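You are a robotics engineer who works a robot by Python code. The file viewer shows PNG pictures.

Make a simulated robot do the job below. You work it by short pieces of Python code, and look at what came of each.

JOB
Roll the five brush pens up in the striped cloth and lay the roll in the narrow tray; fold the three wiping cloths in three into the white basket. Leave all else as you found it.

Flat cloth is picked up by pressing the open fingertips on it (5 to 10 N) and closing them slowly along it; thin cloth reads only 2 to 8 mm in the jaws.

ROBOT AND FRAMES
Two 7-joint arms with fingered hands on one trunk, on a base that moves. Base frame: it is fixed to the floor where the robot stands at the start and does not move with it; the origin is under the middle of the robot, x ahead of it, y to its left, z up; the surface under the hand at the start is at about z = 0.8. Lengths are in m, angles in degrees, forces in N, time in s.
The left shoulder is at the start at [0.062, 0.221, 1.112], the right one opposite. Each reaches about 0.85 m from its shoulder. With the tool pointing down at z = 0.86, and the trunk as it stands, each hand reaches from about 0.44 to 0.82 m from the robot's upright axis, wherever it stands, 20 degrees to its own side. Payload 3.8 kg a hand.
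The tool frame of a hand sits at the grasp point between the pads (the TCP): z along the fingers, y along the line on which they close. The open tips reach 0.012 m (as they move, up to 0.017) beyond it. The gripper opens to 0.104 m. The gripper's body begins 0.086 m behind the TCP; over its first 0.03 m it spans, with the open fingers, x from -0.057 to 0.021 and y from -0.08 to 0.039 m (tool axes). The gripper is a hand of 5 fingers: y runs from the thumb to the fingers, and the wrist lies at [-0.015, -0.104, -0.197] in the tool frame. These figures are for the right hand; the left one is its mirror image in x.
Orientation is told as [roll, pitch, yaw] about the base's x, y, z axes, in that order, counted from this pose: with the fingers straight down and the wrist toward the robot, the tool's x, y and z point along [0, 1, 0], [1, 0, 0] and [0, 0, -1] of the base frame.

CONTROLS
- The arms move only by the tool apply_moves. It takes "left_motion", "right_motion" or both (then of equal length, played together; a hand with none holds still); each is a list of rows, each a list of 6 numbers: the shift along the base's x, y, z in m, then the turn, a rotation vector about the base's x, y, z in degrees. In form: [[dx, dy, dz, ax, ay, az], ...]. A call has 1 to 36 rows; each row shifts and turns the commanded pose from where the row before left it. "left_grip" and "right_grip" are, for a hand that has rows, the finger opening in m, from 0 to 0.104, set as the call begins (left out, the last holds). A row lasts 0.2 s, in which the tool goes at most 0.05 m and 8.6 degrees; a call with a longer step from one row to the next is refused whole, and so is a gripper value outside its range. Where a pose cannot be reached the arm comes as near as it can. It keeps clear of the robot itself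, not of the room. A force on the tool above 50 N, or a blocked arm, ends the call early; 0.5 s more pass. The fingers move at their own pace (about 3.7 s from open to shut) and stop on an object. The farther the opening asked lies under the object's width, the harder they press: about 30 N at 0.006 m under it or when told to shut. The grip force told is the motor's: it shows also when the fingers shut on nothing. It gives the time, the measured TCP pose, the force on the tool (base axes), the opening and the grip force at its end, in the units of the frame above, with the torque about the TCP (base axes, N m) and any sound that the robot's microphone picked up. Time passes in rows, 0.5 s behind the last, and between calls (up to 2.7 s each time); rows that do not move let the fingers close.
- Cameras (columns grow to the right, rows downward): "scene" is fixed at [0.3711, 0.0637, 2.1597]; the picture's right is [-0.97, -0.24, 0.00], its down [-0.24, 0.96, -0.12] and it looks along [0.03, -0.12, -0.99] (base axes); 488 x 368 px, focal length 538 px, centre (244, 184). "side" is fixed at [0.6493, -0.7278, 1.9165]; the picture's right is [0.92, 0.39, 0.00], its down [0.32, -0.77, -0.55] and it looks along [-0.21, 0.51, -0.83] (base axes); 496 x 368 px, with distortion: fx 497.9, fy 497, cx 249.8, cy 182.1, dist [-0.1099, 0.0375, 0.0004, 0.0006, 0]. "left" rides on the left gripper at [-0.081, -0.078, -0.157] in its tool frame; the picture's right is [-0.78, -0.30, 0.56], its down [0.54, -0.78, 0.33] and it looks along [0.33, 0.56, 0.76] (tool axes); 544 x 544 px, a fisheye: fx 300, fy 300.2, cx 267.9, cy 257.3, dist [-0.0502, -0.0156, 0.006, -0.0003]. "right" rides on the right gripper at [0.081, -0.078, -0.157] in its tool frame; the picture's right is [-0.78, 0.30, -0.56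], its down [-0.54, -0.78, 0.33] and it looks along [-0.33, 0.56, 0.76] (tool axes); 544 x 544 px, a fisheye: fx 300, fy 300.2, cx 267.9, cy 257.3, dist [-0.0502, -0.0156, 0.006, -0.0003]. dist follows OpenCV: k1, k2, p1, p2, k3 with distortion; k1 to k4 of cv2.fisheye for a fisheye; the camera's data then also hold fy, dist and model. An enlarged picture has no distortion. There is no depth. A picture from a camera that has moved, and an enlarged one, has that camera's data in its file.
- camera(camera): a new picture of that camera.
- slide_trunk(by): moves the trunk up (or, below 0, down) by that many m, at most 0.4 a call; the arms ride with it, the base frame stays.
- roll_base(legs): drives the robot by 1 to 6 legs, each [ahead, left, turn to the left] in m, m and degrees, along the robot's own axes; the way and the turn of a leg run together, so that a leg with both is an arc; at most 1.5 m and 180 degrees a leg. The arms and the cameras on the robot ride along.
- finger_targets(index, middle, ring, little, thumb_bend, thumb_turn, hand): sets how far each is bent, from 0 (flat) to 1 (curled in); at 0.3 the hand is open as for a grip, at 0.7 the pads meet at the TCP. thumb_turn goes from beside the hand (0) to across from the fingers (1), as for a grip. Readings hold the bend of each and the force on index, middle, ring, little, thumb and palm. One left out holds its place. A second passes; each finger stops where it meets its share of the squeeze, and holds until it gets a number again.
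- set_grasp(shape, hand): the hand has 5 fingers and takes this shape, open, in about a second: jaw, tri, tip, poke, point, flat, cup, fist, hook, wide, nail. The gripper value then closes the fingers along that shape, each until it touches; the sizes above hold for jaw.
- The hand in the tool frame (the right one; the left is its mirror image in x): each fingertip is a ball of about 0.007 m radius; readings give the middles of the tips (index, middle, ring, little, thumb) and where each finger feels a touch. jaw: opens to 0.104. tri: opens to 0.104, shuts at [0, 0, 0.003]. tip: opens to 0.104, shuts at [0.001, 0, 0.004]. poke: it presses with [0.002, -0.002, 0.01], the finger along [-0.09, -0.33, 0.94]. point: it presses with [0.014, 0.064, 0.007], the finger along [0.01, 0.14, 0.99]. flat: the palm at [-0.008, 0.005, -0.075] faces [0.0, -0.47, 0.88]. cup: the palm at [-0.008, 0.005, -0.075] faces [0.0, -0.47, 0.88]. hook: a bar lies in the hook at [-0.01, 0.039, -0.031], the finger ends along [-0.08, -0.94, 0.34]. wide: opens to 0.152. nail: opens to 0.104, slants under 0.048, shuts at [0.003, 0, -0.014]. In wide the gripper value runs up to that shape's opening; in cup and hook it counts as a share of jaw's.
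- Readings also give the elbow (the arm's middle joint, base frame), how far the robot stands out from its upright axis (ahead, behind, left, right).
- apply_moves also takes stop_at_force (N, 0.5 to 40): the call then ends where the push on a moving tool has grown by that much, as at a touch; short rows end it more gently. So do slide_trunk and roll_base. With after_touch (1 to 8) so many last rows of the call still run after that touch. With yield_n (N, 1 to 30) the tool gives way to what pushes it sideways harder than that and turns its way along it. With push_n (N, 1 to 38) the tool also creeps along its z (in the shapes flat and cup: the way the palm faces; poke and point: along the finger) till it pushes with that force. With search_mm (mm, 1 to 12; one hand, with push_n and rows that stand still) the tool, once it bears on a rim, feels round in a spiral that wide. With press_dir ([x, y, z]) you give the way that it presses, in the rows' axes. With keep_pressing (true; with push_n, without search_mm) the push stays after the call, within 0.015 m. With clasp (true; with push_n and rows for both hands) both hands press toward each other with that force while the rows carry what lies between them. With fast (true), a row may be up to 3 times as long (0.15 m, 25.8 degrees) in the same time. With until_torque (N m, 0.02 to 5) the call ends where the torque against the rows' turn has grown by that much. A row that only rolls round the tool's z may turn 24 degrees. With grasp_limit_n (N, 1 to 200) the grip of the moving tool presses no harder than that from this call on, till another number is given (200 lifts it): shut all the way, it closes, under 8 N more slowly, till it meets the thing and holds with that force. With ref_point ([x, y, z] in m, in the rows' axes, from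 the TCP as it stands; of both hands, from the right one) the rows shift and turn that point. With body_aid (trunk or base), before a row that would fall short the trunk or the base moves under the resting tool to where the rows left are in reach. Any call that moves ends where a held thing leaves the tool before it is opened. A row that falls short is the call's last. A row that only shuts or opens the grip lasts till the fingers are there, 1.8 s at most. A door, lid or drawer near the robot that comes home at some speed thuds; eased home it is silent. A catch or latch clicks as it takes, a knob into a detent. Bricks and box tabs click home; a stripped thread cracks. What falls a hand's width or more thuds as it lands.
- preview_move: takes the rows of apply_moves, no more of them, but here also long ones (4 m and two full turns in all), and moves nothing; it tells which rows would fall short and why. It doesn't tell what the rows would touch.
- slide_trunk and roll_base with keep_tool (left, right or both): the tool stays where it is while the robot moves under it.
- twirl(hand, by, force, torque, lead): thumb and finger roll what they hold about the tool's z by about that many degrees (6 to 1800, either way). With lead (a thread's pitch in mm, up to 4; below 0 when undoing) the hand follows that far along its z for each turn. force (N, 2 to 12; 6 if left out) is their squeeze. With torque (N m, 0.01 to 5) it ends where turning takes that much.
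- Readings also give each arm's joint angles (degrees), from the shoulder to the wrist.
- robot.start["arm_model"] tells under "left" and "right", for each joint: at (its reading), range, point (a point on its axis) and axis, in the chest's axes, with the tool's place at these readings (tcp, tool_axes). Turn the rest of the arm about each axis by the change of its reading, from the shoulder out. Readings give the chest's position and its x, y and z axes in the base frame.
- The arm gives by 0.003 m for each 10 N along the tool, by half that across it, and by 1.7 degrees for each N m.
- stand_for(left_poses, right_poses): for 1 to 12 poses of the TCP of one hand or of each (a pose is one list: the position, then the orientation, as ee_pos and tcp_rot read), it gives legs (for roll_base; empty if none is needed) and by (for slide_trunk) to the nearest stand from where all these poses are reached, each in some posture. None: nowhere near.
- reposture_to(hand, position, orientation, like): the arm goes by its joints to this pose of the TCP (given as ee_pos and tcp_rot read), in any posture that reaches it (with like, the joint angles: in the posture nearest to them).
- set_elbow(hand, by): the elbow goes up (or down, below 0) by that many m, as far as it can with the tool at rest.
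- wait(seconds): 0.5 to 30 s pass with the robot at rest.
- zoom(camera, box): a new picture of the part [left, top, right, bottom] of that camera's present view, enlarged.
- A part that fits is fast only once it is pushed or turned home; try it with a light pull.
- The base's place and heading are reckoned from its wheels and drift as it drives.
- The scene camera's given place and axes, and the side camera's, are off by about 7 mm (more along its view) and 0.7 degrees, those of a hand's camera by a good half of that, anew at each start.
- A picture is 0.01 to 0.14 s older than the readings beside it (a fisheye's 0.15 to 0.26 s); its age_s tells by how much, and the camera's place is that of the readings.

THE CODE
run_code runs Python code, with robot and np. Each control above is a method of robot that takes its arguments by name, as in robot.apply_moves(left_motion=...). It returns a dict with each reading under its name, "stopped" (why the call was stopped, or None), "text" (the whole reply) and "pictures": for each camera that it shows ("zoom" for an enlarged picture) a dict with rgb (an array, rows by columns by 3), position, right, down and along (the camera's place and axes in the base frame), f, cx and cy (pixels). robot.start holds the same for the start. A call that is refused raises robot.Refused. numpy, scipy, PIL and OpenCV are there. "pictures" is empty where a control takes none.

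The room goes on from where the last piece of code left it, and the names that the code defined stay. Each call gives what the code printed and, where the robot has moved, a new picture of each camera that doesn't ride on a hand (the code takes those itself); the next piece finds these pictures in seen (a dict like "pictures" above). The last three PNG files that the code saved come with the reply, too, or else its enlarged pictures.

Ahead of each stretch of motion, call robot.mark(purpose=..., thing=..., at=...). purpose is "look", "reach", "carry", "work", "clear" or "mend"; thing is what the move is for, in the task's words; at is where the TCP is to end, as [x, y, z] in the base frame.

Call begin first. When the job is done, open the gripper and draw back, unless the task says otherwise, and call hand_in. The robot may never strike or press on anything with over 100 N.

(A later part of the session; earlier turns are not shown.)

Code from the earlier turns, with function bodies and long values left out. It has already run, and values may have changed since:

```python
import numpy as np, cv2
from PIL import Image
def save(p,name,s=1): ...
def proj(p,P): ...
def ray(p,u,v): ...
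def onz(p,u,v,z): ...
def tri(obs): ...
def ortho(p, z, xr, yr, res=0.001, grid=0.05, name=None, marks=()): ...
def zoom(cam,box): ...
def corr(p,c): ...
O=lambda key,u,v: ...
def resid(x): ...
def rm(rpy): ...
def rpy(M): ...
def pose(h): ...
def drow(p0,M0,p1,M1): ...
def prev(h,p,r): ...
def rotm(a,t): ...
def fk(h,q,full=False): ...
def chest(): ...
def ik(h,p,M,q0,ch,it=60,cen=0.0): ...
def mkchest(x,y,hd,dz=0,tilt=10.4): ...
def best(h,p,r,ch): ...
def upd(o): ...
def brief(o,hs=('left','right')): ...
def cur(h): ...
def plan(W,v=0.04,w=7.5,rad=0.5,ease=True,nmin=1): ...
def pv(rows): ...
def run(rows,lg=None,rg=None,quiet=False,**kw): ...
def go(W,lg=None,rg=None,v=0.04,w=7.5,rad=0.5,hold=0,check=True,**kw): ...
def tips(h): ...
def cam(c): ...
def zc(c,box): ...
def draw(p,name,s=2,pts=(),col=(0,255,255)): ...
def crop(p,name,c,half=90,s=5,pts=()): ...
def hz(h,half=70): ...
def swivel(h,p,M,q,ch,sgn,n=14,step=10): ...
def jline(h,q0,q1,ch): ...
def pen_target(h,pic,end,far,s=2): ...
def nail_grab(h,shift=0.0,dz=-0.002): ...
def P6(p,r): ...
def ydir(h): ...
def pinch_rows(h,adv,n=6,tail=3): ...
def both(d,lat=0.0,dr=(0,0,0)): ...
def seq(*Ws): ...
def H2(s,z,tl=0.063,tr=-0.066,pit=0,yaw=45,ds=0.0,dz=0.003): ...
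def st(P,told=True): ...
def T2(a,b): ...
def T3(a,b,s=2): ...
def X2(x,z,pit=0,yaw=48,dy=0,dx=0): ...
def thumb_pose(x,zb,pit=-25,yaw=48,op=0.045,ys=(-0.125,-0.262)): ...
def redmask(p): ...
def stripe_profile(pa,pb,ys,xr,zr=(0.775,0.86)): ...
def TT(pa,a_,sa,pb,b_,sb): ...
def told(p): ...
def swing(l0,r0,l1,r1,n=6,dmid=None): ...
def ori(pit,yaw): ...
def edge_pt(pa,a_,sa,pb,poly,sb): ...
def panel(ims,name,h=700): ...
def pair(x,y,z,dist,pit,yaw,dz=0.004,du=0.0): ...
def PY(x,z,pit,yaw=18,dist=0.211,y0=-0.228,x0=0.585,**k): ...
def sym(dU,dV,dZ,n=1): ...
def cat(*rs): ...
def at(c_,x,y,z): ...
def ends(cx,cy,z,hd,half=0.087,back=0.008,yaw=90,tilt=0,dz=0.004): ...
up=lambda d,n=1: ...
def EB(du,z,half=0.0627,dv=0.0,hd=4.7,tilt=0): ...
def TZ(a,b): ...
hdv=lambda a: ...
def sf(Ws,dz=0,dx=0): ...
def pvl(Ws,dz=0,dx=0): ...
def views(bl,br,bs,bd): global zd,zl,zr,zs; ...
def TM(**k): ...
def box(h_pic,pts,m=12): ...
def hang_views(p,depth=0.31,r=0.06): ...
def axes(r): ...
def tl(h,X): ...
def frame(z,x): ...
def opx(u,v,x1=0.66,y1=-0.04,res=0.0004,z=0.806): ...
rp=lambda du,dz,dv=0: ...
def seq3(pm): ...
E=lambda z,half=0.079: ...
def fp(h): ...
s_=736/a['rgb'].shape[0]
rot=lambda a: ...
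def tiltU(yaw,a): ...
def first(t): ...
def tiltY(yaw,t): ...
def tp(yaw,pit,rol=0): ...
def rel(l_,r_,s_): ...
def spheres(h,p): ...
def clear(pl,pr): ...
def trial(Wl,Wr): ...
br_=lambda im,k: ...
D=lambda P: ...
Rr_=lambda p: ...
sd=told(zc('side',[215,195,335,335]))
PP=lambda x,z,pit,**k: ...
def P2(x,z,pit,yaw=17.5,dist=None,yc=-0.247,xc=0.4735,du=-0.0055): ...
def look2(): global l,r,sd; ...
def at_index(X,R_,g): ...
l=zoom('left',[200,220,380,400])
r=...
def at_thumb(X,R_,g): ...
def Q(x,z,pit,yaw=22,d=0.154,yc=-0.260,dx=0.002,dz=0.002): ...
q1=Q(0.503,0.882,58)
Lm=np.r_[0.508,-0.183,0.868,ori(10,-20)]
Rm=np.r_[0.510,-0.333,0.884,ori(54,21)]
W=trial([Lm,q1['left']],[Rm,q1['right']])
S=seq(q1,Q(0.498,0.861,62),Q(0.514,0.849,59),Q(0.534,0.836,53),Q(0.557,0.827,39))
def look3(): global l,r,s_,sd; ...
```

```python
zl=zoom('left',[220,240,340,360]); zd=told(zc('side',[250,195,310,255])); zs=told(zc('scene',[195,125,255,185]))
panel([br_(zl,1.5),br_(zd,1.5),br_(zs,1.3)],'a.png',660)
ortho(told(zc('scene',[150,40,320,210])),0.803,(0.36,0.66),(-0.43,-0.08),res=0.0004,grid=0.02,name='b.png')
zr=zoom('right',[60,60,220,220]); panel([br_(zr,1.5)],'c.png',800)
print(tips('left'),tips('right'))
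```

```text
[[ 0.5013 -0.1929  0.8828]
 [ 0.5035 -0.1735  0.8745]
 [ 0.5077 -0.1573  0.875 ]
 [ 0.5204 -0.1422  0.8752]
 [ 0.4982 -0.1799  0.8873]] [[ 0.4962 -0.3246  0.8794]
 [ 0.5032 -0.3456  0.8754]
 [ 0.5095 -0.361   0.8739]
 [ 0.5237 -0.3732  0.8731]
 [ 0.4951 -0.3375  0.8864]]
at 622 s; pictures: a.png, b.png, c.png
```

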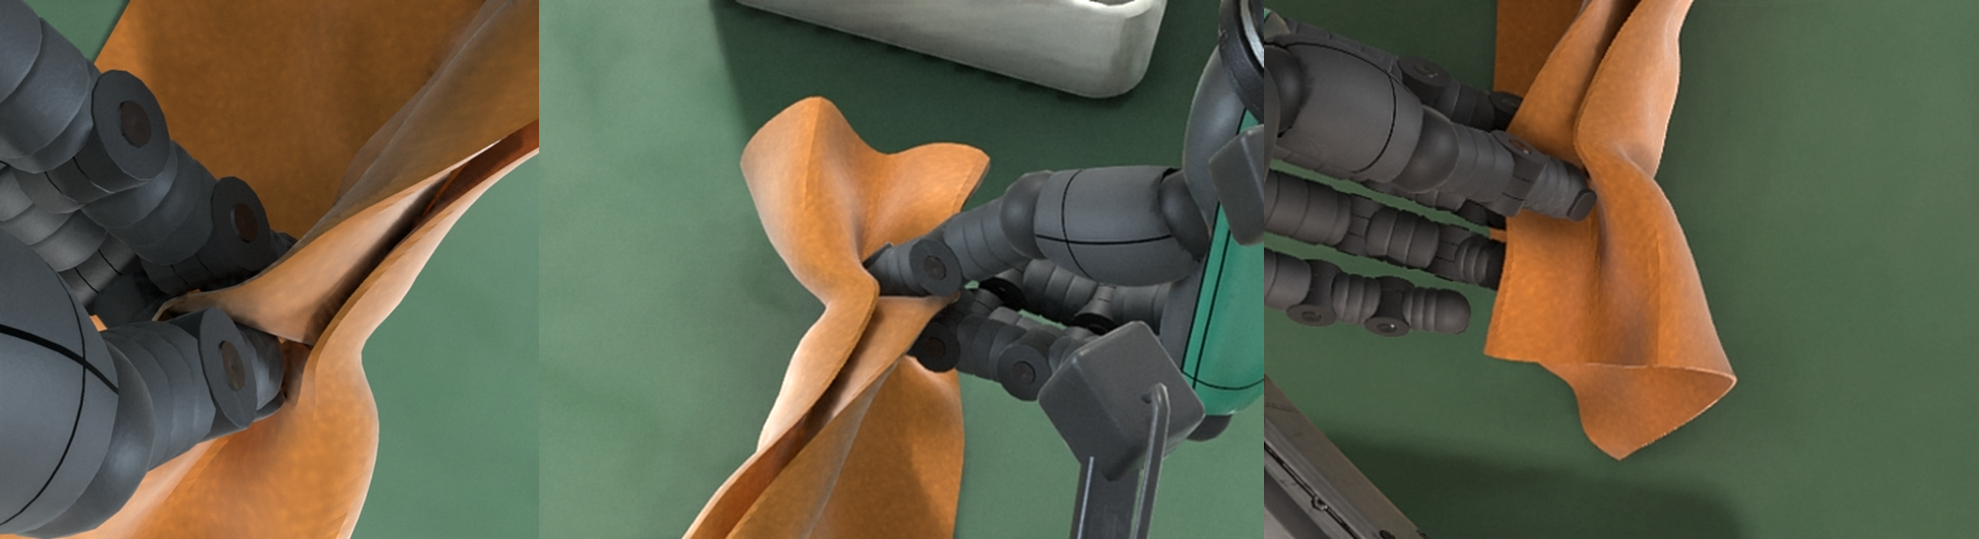

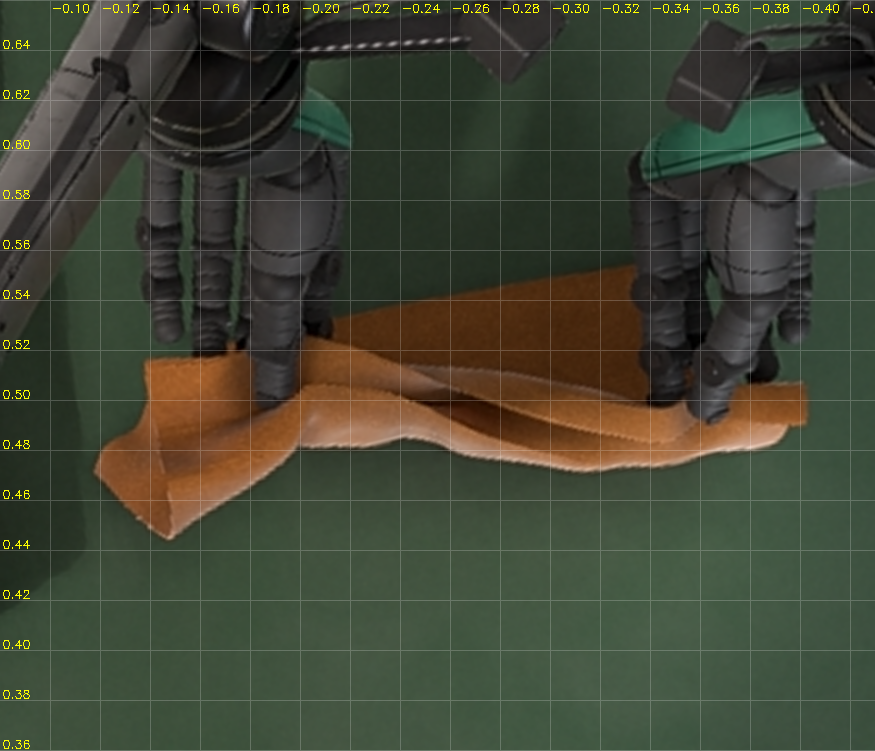

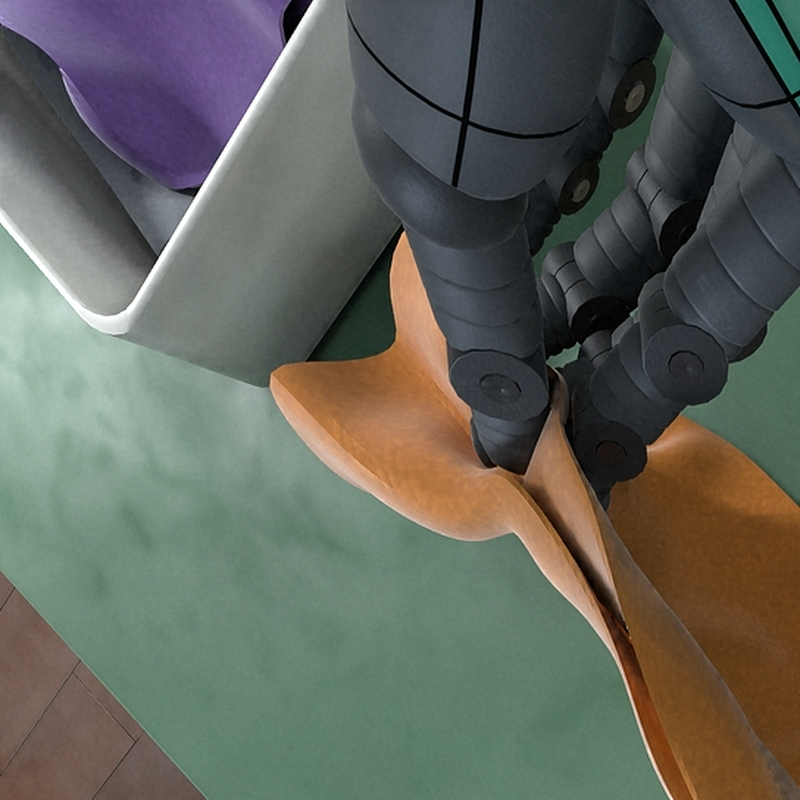

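```python
rr=cur('right')
for pit in (62,66,70):
    B1=np.r_[0.500,-0.187,0.853,ori(pit,-22)]
    B2=np.r_[0.512,-0.187,0.863,ori(pit,-22)]
    _=trial([B1,B2],[rr,rr])
    print(pit,[round(float((B1[:3]+rm(B1[3:])@np.array(p))[2]),3) for p in ([0.042,0.02,-0.012],[0.05,0.045,-0.05],[0.057,0.039,-0.086],[0.027,0.02,0])])
```

```text
2 clear 0.007 dist 0.151-0.153 every row is in reach
62 [0.828, 0.823, 0.843, 0.828]
2 clear 0.007 dist 0.151-0.153 left hand would fall short: row 2 (row 2: the arm is stretched; short by 0.007 m and 2.0 degrees; the last pose is in reach with the trunk moved by -0.15 m; with body_aid the robot looks for a place f
66 [0.827, 0.818, 0.835, 0.827]
4 clear 0.007 dist 0.151-0.153 left hand would fall short: row 3, 4 (row 3: the arm is stretched; short by 0.009 m and 5.0 degrees; the last pose is in reach with the trunk moved by -0.15 m; with body_aid the robot looks for a plac
70 [0.825, 0.813, 0.828, 0.826]
at 622 s; pictures: scene, side
```

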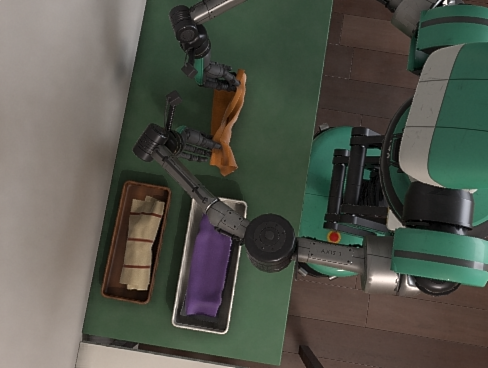

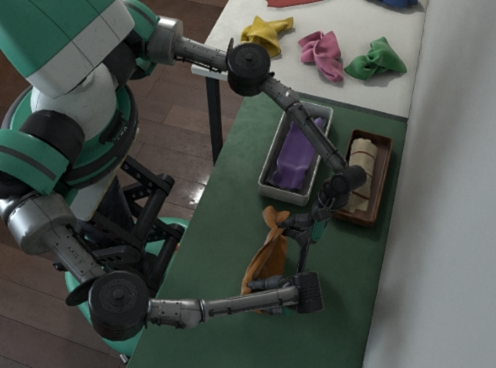

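```python
B1=np.r_[0.492,-0.187,0.855,ori(66,-22)]
robot.mark(purpose='mend',thing='orange wiping cloth',at=[float(v) for v in B1[:3]])
o=go({'left':[B1]},v=0.012,w=4)
def lookL():
    global zl,zd,zs,zr
    zl=zoom('left',[200,220,360,380]); zd=told(zc('side',[245,200,315,270])); zs=told(zc('scene',[190,120,260,190]))
    panel([br_(zl,1.5),br_(zd,1.5),br_(zs,1.3)],'a.png',660)
    zr=zoom('right',[60,70,260,270]); panel([br_(zr,1.5)],'c.png',800)
lookL(); print(tips('left'))
```

```text
preview 4 rows: every row is in reach
t 623.1 stopped: None
  left p [0.4929, -0.1869, 0.8547] r [-39.9, 57.7, -39.9] F [-0.2, -0.5, -1.0] gap 0.0 gf 18.0 ff [0.0, 0.0, 0.1, 0.0, 0.0, 0.0] q [84.5, -3.8, -103.5, 24.0, 122.7, -95.0, 11.4]
  | left joints allow a turn about the tool's z of: [10.0, -20.0]
[[ 0.4898 -0.1968  0.8544]
 [ 0.4909 -0.1775  0.8455]
 [ 0.495  -0.1613  0.8452]
 [ 0.5076 -0.1462  0.8436]
 [ 0.4873 -0.1838  0.859 ]]
at 623 s; pictures: scene, side, a.png, c.png
```

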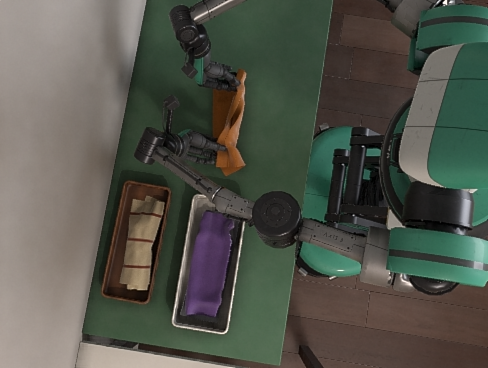

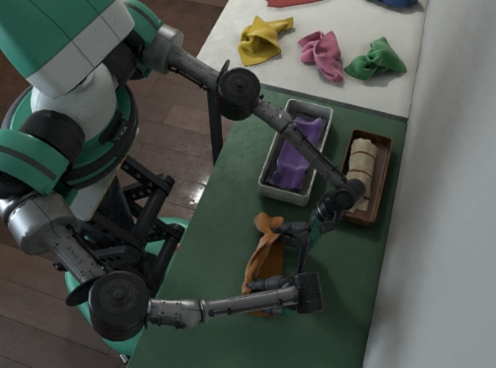

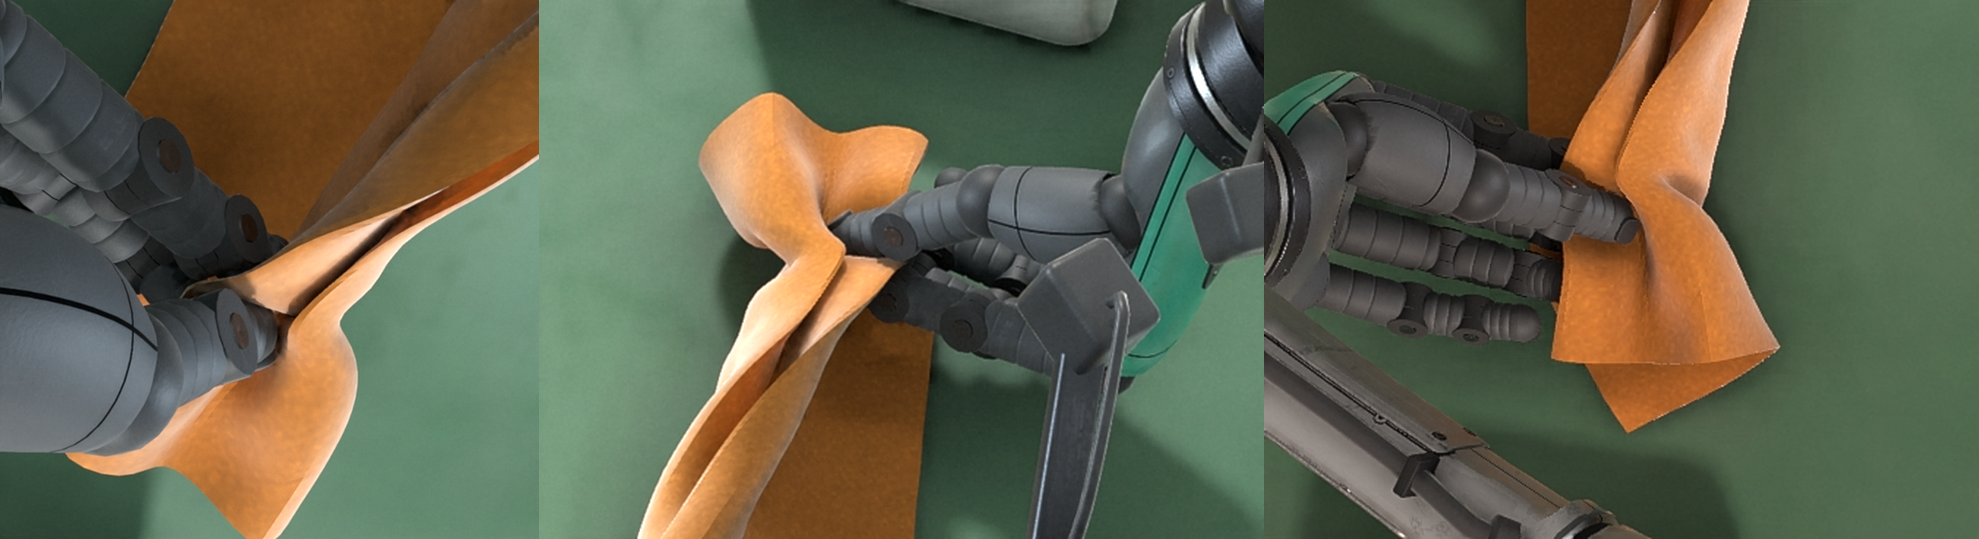

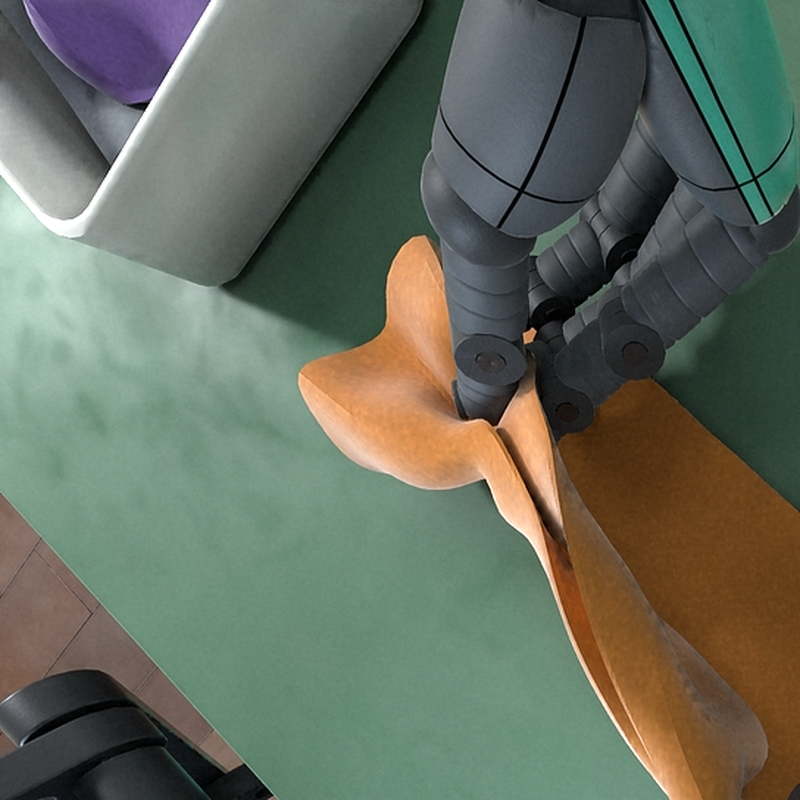

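```python
d=-ydir('left')*0.007
Ry=rm(cur('left')[3:])[:,1]; print(ydir('left'),Ry)
o=run({'left':[list(-Ry*0.0035)+[0,0,0]]*2+[[0]*6]*2},lg=0.016)
lookL(); print(tips('left'))
```

```text
[ 0.7672 -0.6414  0.    ] [ 0.4099 -0.3428 -0.8453]
t 624.4 stopped: None
  left p [0.4896, -0.1845, 0.8613] r [-39.8, 57.7, -39.9] F [0.1, 0.4, -1.1] gap 0.0175 gf 0.1 ff [0.1, 0.0, 0.0, 0.0, 0.1, 0.0] q [85.8, -0.3, -103.1, 30.7, 122.7, -93.9, 14.1]
  | left joints allow a turn about the tool's z of: [20.0, -30.0]
[[ 0.4913 -0.1955  0.849 ]
 [ 0.4935 -0.1797  0.8424]
 [ 0.4977 -0.1638  0.837 ]
 [ 0.5101 -0.1496  0.8381]
 [ 0.4798 -0.179   0.8742]]
at 625 s; pictures: scene, side, a.png, c.png
```

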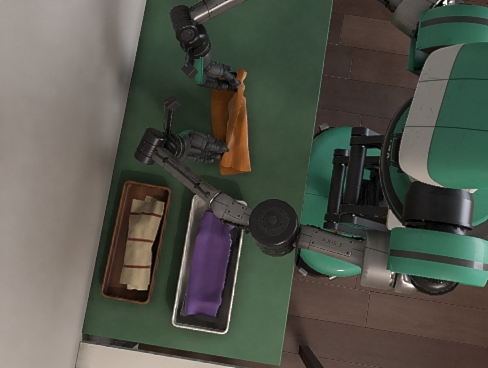

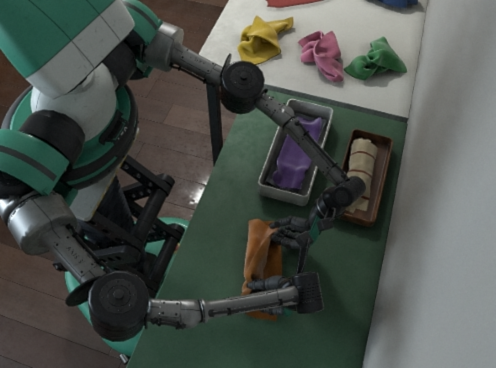

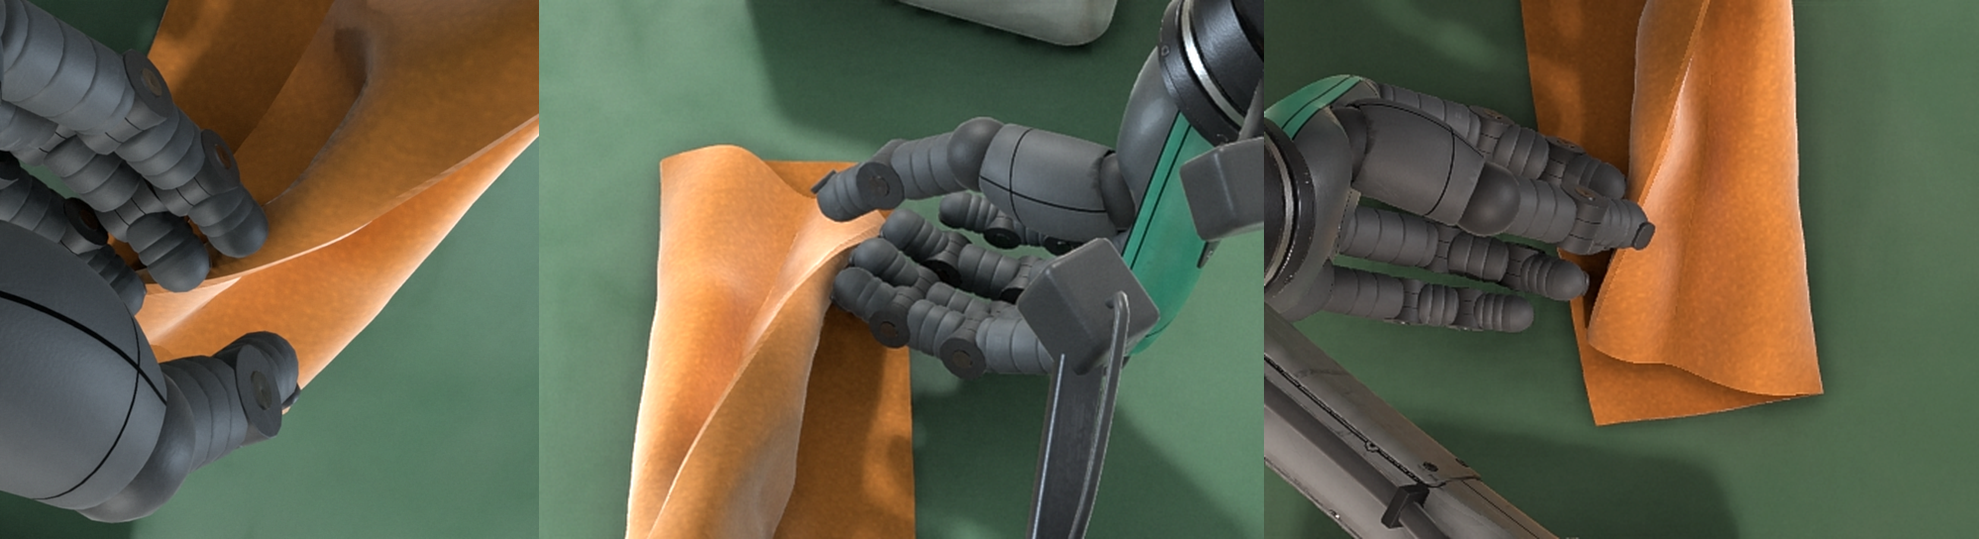

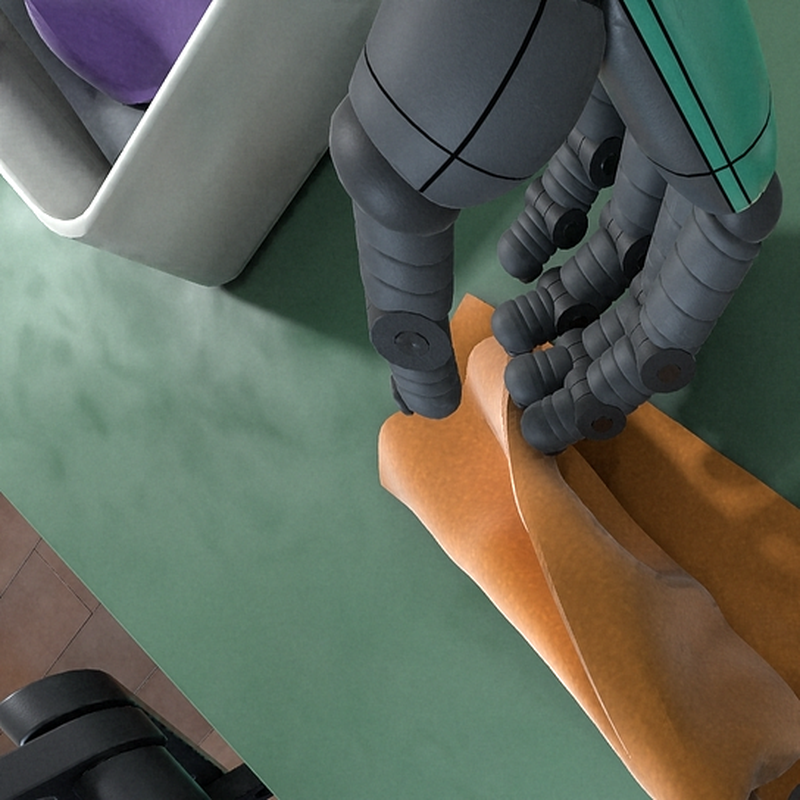

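```python
zl=zoom('left',[180,100,460,380]); zr=zoom('right',[90,130,330,370])
print(panel([br_(zl,1.6),br_(zr,1.6)],'a.png',980), zl['rgb'].shape, zr['rgb'].shape)
ortho(told(zc('scene',[150,40,320,210])),0.803,(0.36,0.66),(-0.43,-0.08),res=0.0004,grid=0.02,name='b.png')
zd=told(zc('side',[220,205,330,330])); print(panel([br_(zd,1.6)],'c.png',900), zd['rgb'].shape)
```

```text
(980, [980, 980]) (544, 544, 3) (544, 544, 3)
(900, [1210]) (369, 496, 3)
at 625 s; pictures: a.png, b.png, c.png
```

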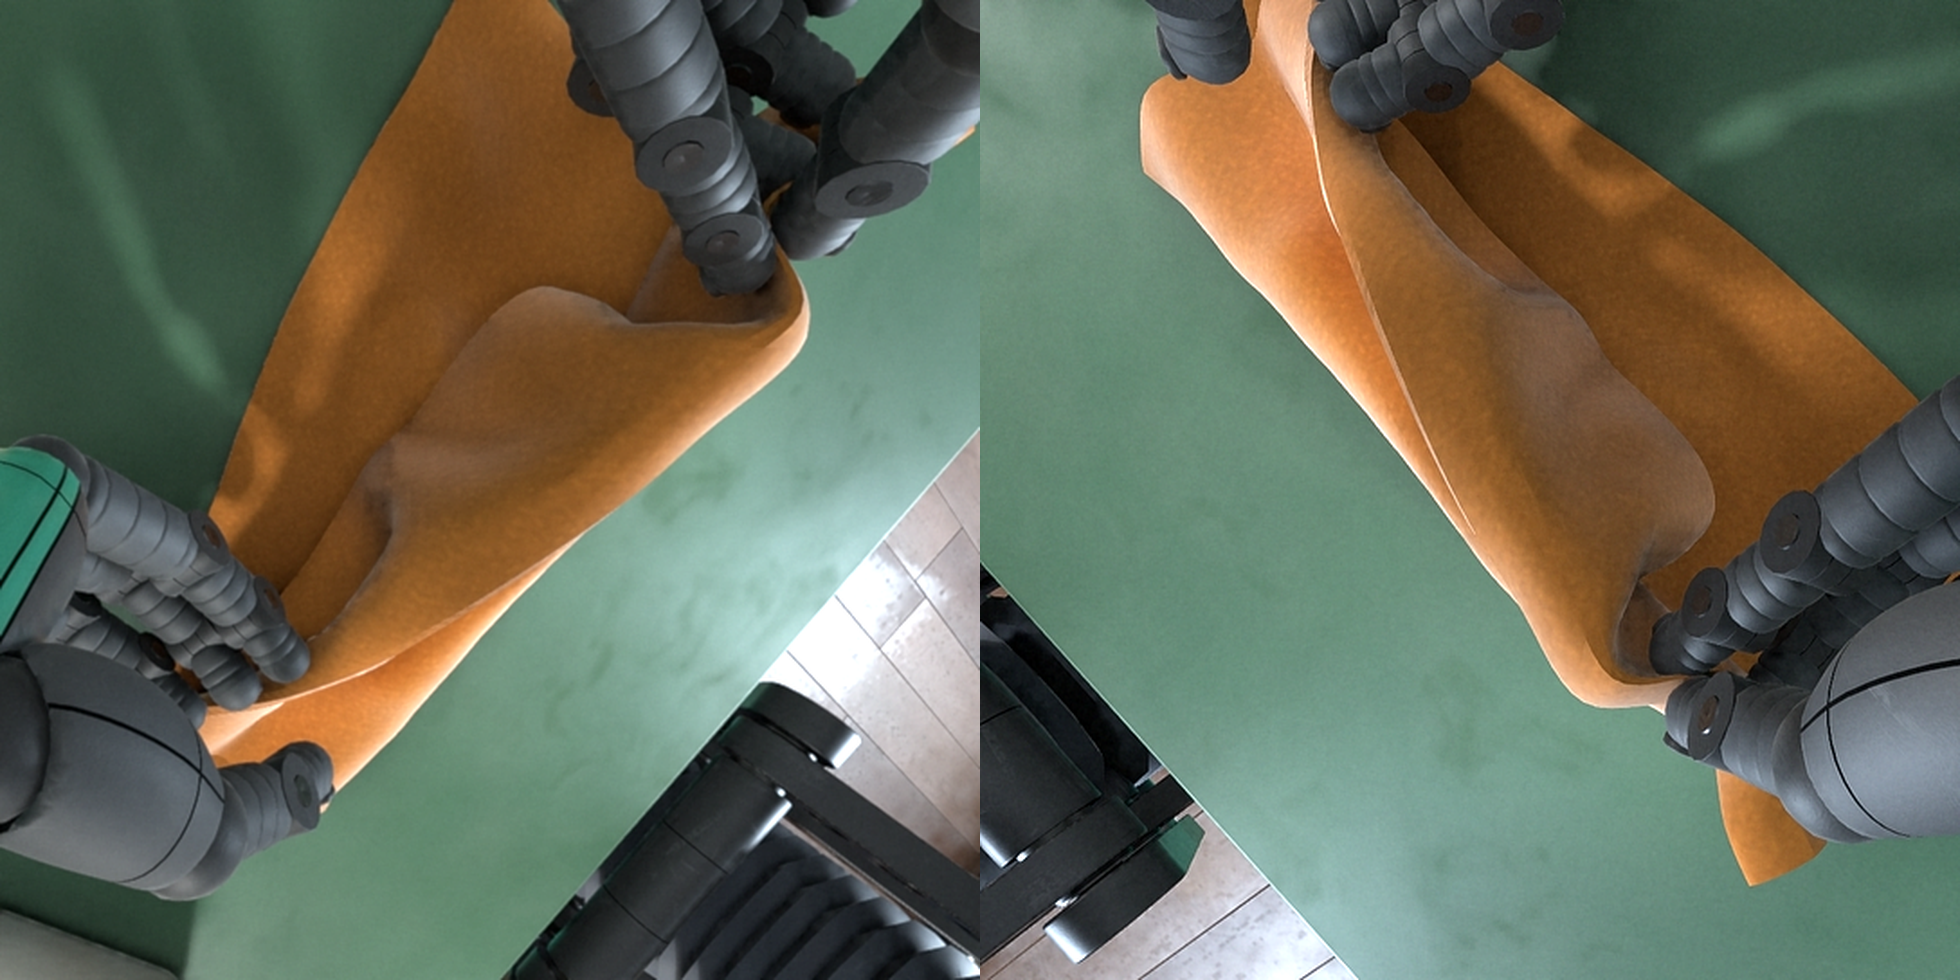

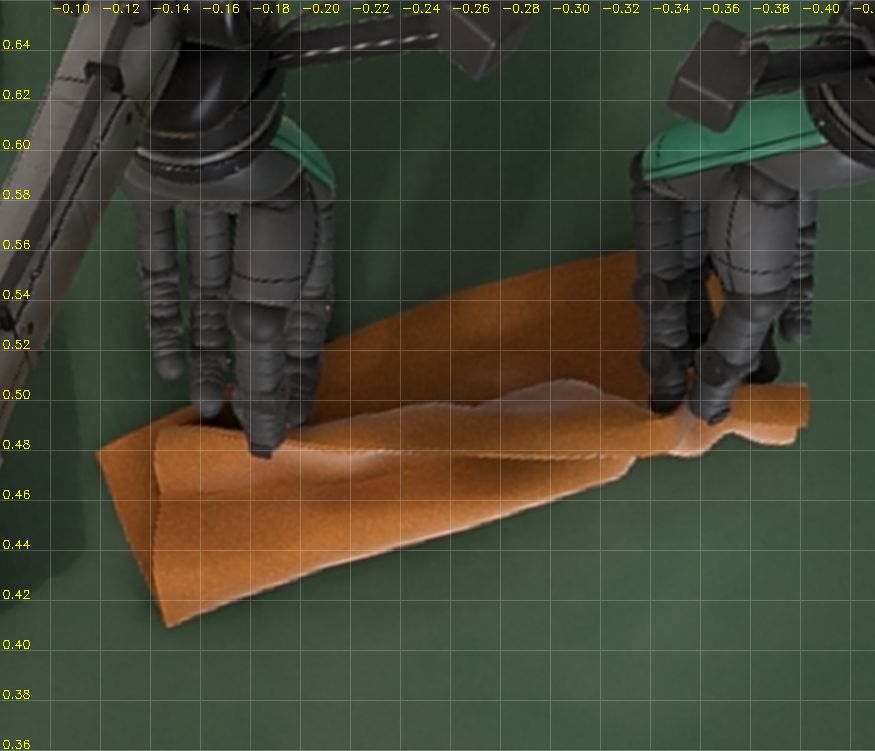

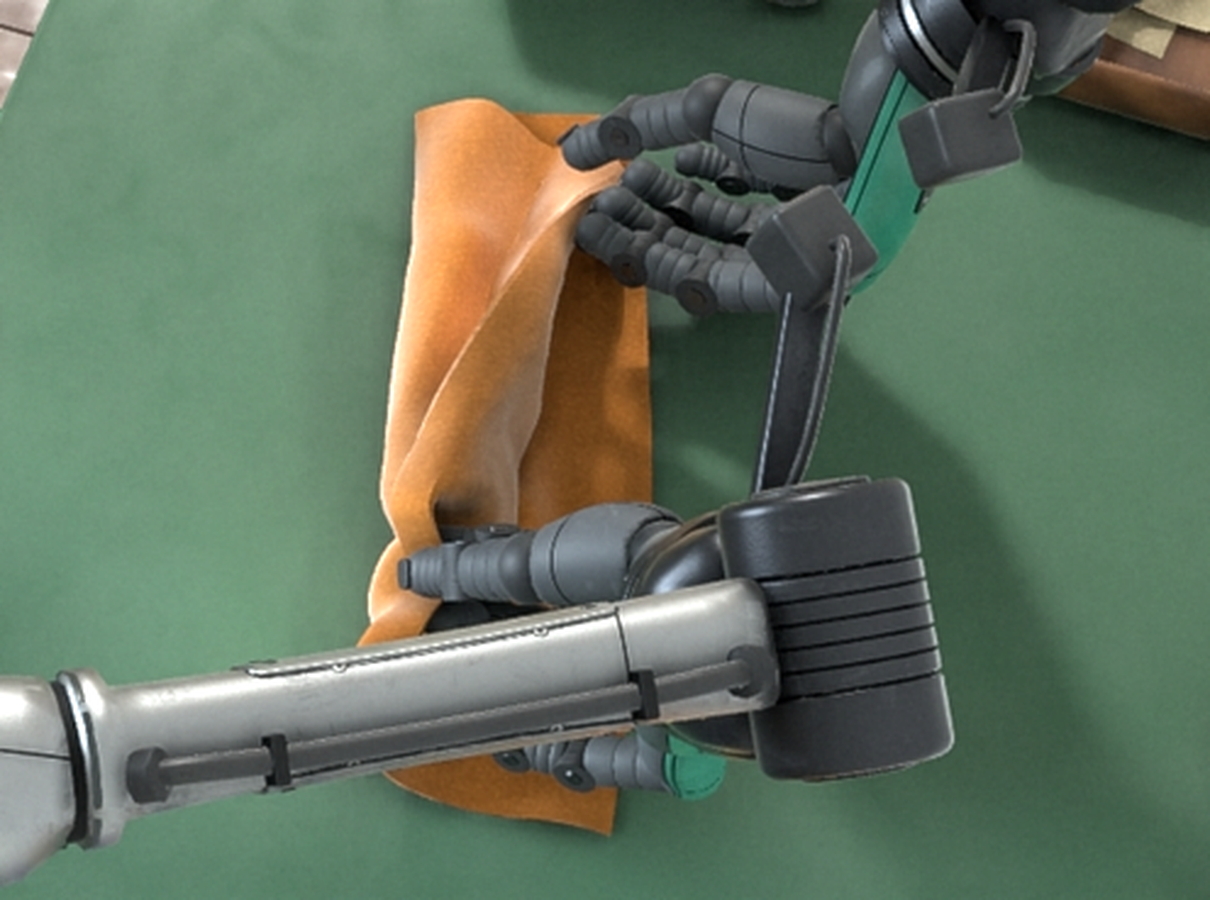

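```python
zr=zoom('right',[110,100,230,220]); zs=told(zc('scene',[200,120,260,180])); zd=told(zc('side',[245,205,305,265]))
from PIL import ImageDraw
def draw(pic,pts,k=1.5,S=2):
    im=Image.fromarray(br_(pic,k)).resize((pic['rgb'].shape[1]*S,pic['rgb'].shape[0]*S),Image.LANCZOS); d=ImageDraw.Draw(im)
    for P,c in pts:
        u,v=proj(pic,np.array(P))[:2]; u=(u+0.5)*S; v=(v+0.5)*S; d.ellipse([u-3,v-3,u+3,v+3],fill=c)
    return np.array(im)
C=zs['position']
pts=[]
for (xa,ya) in [(0.4875,-0.143),(0.490,-0.152),(0.4885,-0.165),(0.484,-0.195),(0.480,-0.225)]:
    for z,c in [(0.815,'blue'),(0.825,'cyan'),(0.835,'lime'),(0.845,'yellow'),(0.855,'red')]:
        P=np.array([xa,ya,0.803]); P=P+(np.array(C)-P)*(z-0.803)/(C[2]-0.803); pts.append((P,c))
panel([draw(zr,pts),draw(zd,pts)],'a.png',900); panel([draw(zs,pts,1.3)],'b.png',736)
```

```text
at 625 s; pictures: a.png, b.png
```

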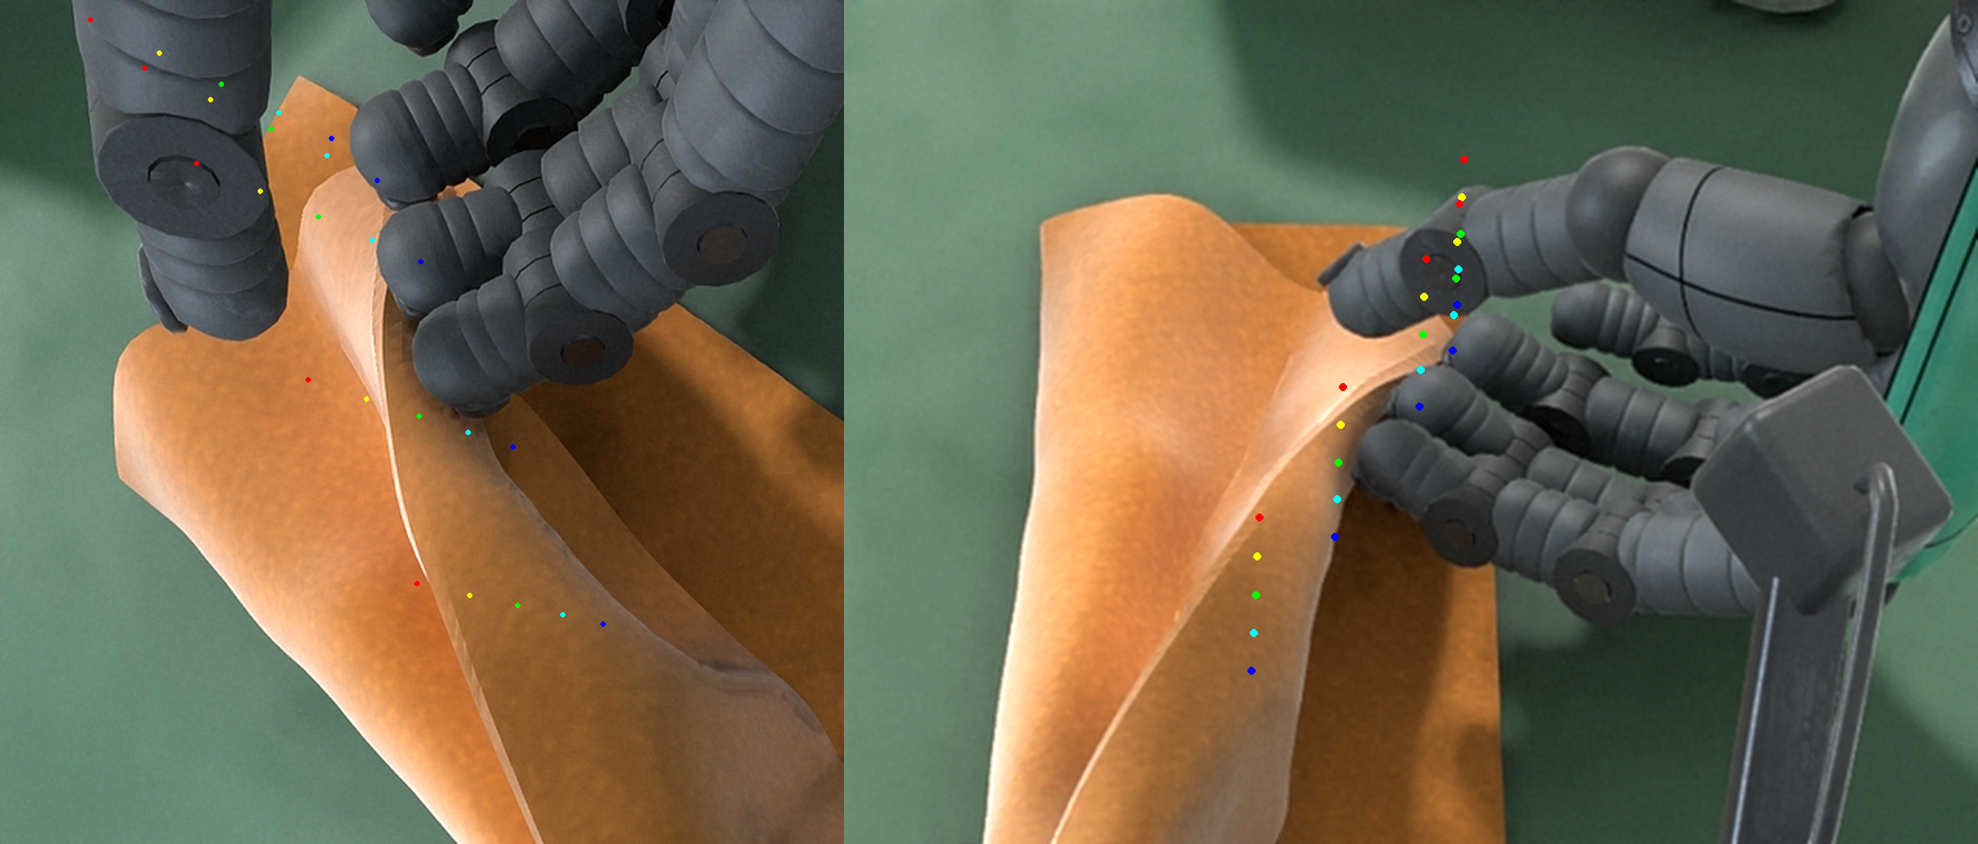

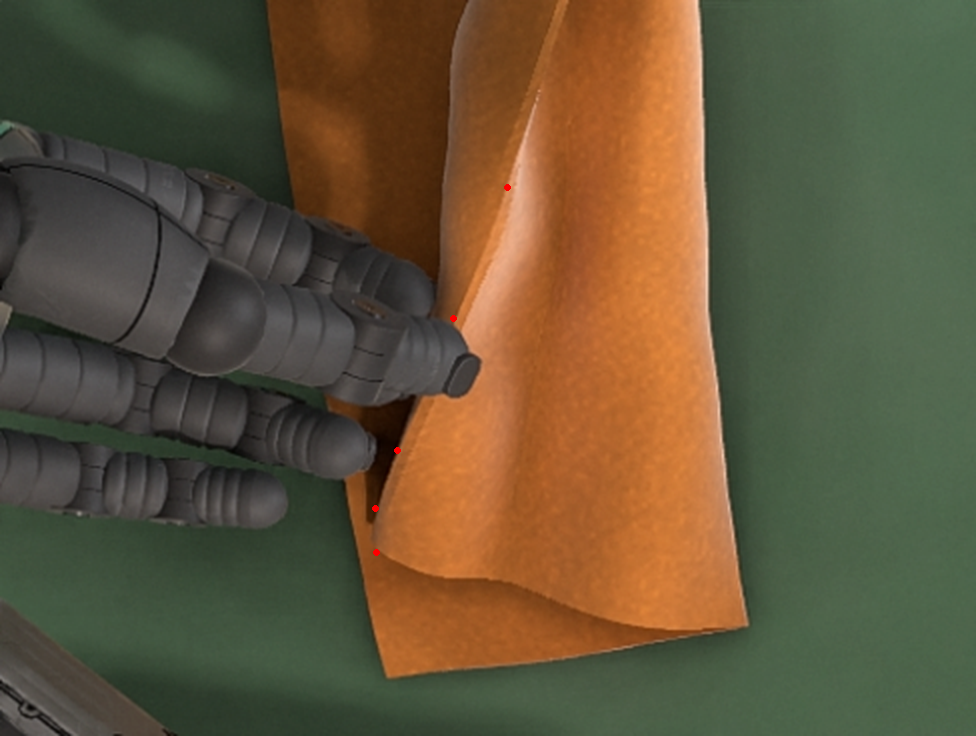

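```python
R6=ori(42,-20)
G1=at_thumb([0.478,-0.176,0.8355],R6,0.0); print(G1)
for g in (0.024,0):
    print([ (G1[:3]+rm(R6)@np.array(p)).round(4).tolist() for p in ([-0.006,0.007+g/2,0.004],[0.011,0.007+g/2,0.004],[0.027,0.008+g/2,0],[0.042,0.01+g/2,-0.012],[0,-0.008-g/2,0.003])])
G0=np.r_[G1[:3]+[0,0,0.014],ori(50,-21)]
rr=cur('right'); _=trial([G0,G1],[rr,rr])
o=go({'left':[G0,G1]},lg=0.024,v=0.012,w=5)
def lookM():
    global zl,zr,zs,zd
    zr=zoom('right',[110,100,230,220]); zs=told(zc('scene',[200,120,260,180])); zd=told(zc('side',[245,205,305,265])); zl=zoom('left',[210,230,350,370])
    panel([br_(zl,1.6),br_(zr,1.6)],'a.png',900); panel([br_(zd,1.6),br_(zs,1.3)],'b.png',736)
lookM(); print(tips('left'))
```

```text
[  0.4851  -0.178    0.8326 -17.1165  38.96   -21.4942]
[[0.4951, -0.1894, 0.8191], [0.4981, -0.1731, 0.8152], [0.5044, -0.1579, 0.8139], [0.5165, -0.1434, 0.8181], [0.4686, -0.1725, 0.843]]
[[0.4864, -0.186, 0.8266], [0.4894, -0.1697, 0.8228], [0.4957, -0.1544, 0.8214], [0.5078, -0.14, 0.8257], [0.4773, -0.1759, 0.8354]]
5 clear 0.015 dist 0.154-0.167 every row is in reach
preview 6 rows: every row is in reach
t 626.4 stopped: None
  left p [0.4855, -0.1779, 0.8331] r [-17.1, 39.1, -21.5] F [0.2, 0.4, -1.2] gap 0.0246 gf 0.0 ff [0.1, 0.0, 0.0, 0.1, 0.1, 0.0] q [94.2, 18.8, -109.5, 73.5, 107.4, -64.8, 33.5]
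  | left joints allow a turn about the tool's z of: [70.0, -80.0]
[[ 0.496  -0.1898  0.8195]
 [ 0.4982 -0.1729  0.8156]
 [ 0.5045 -0.1562  0.813 ]
 [ 0.5169 -0.1419  0.8191]
 [ 0.4692 -0.1722  0.8442]]
at 626 s; pictures: scene, side, a.png, b.png
```

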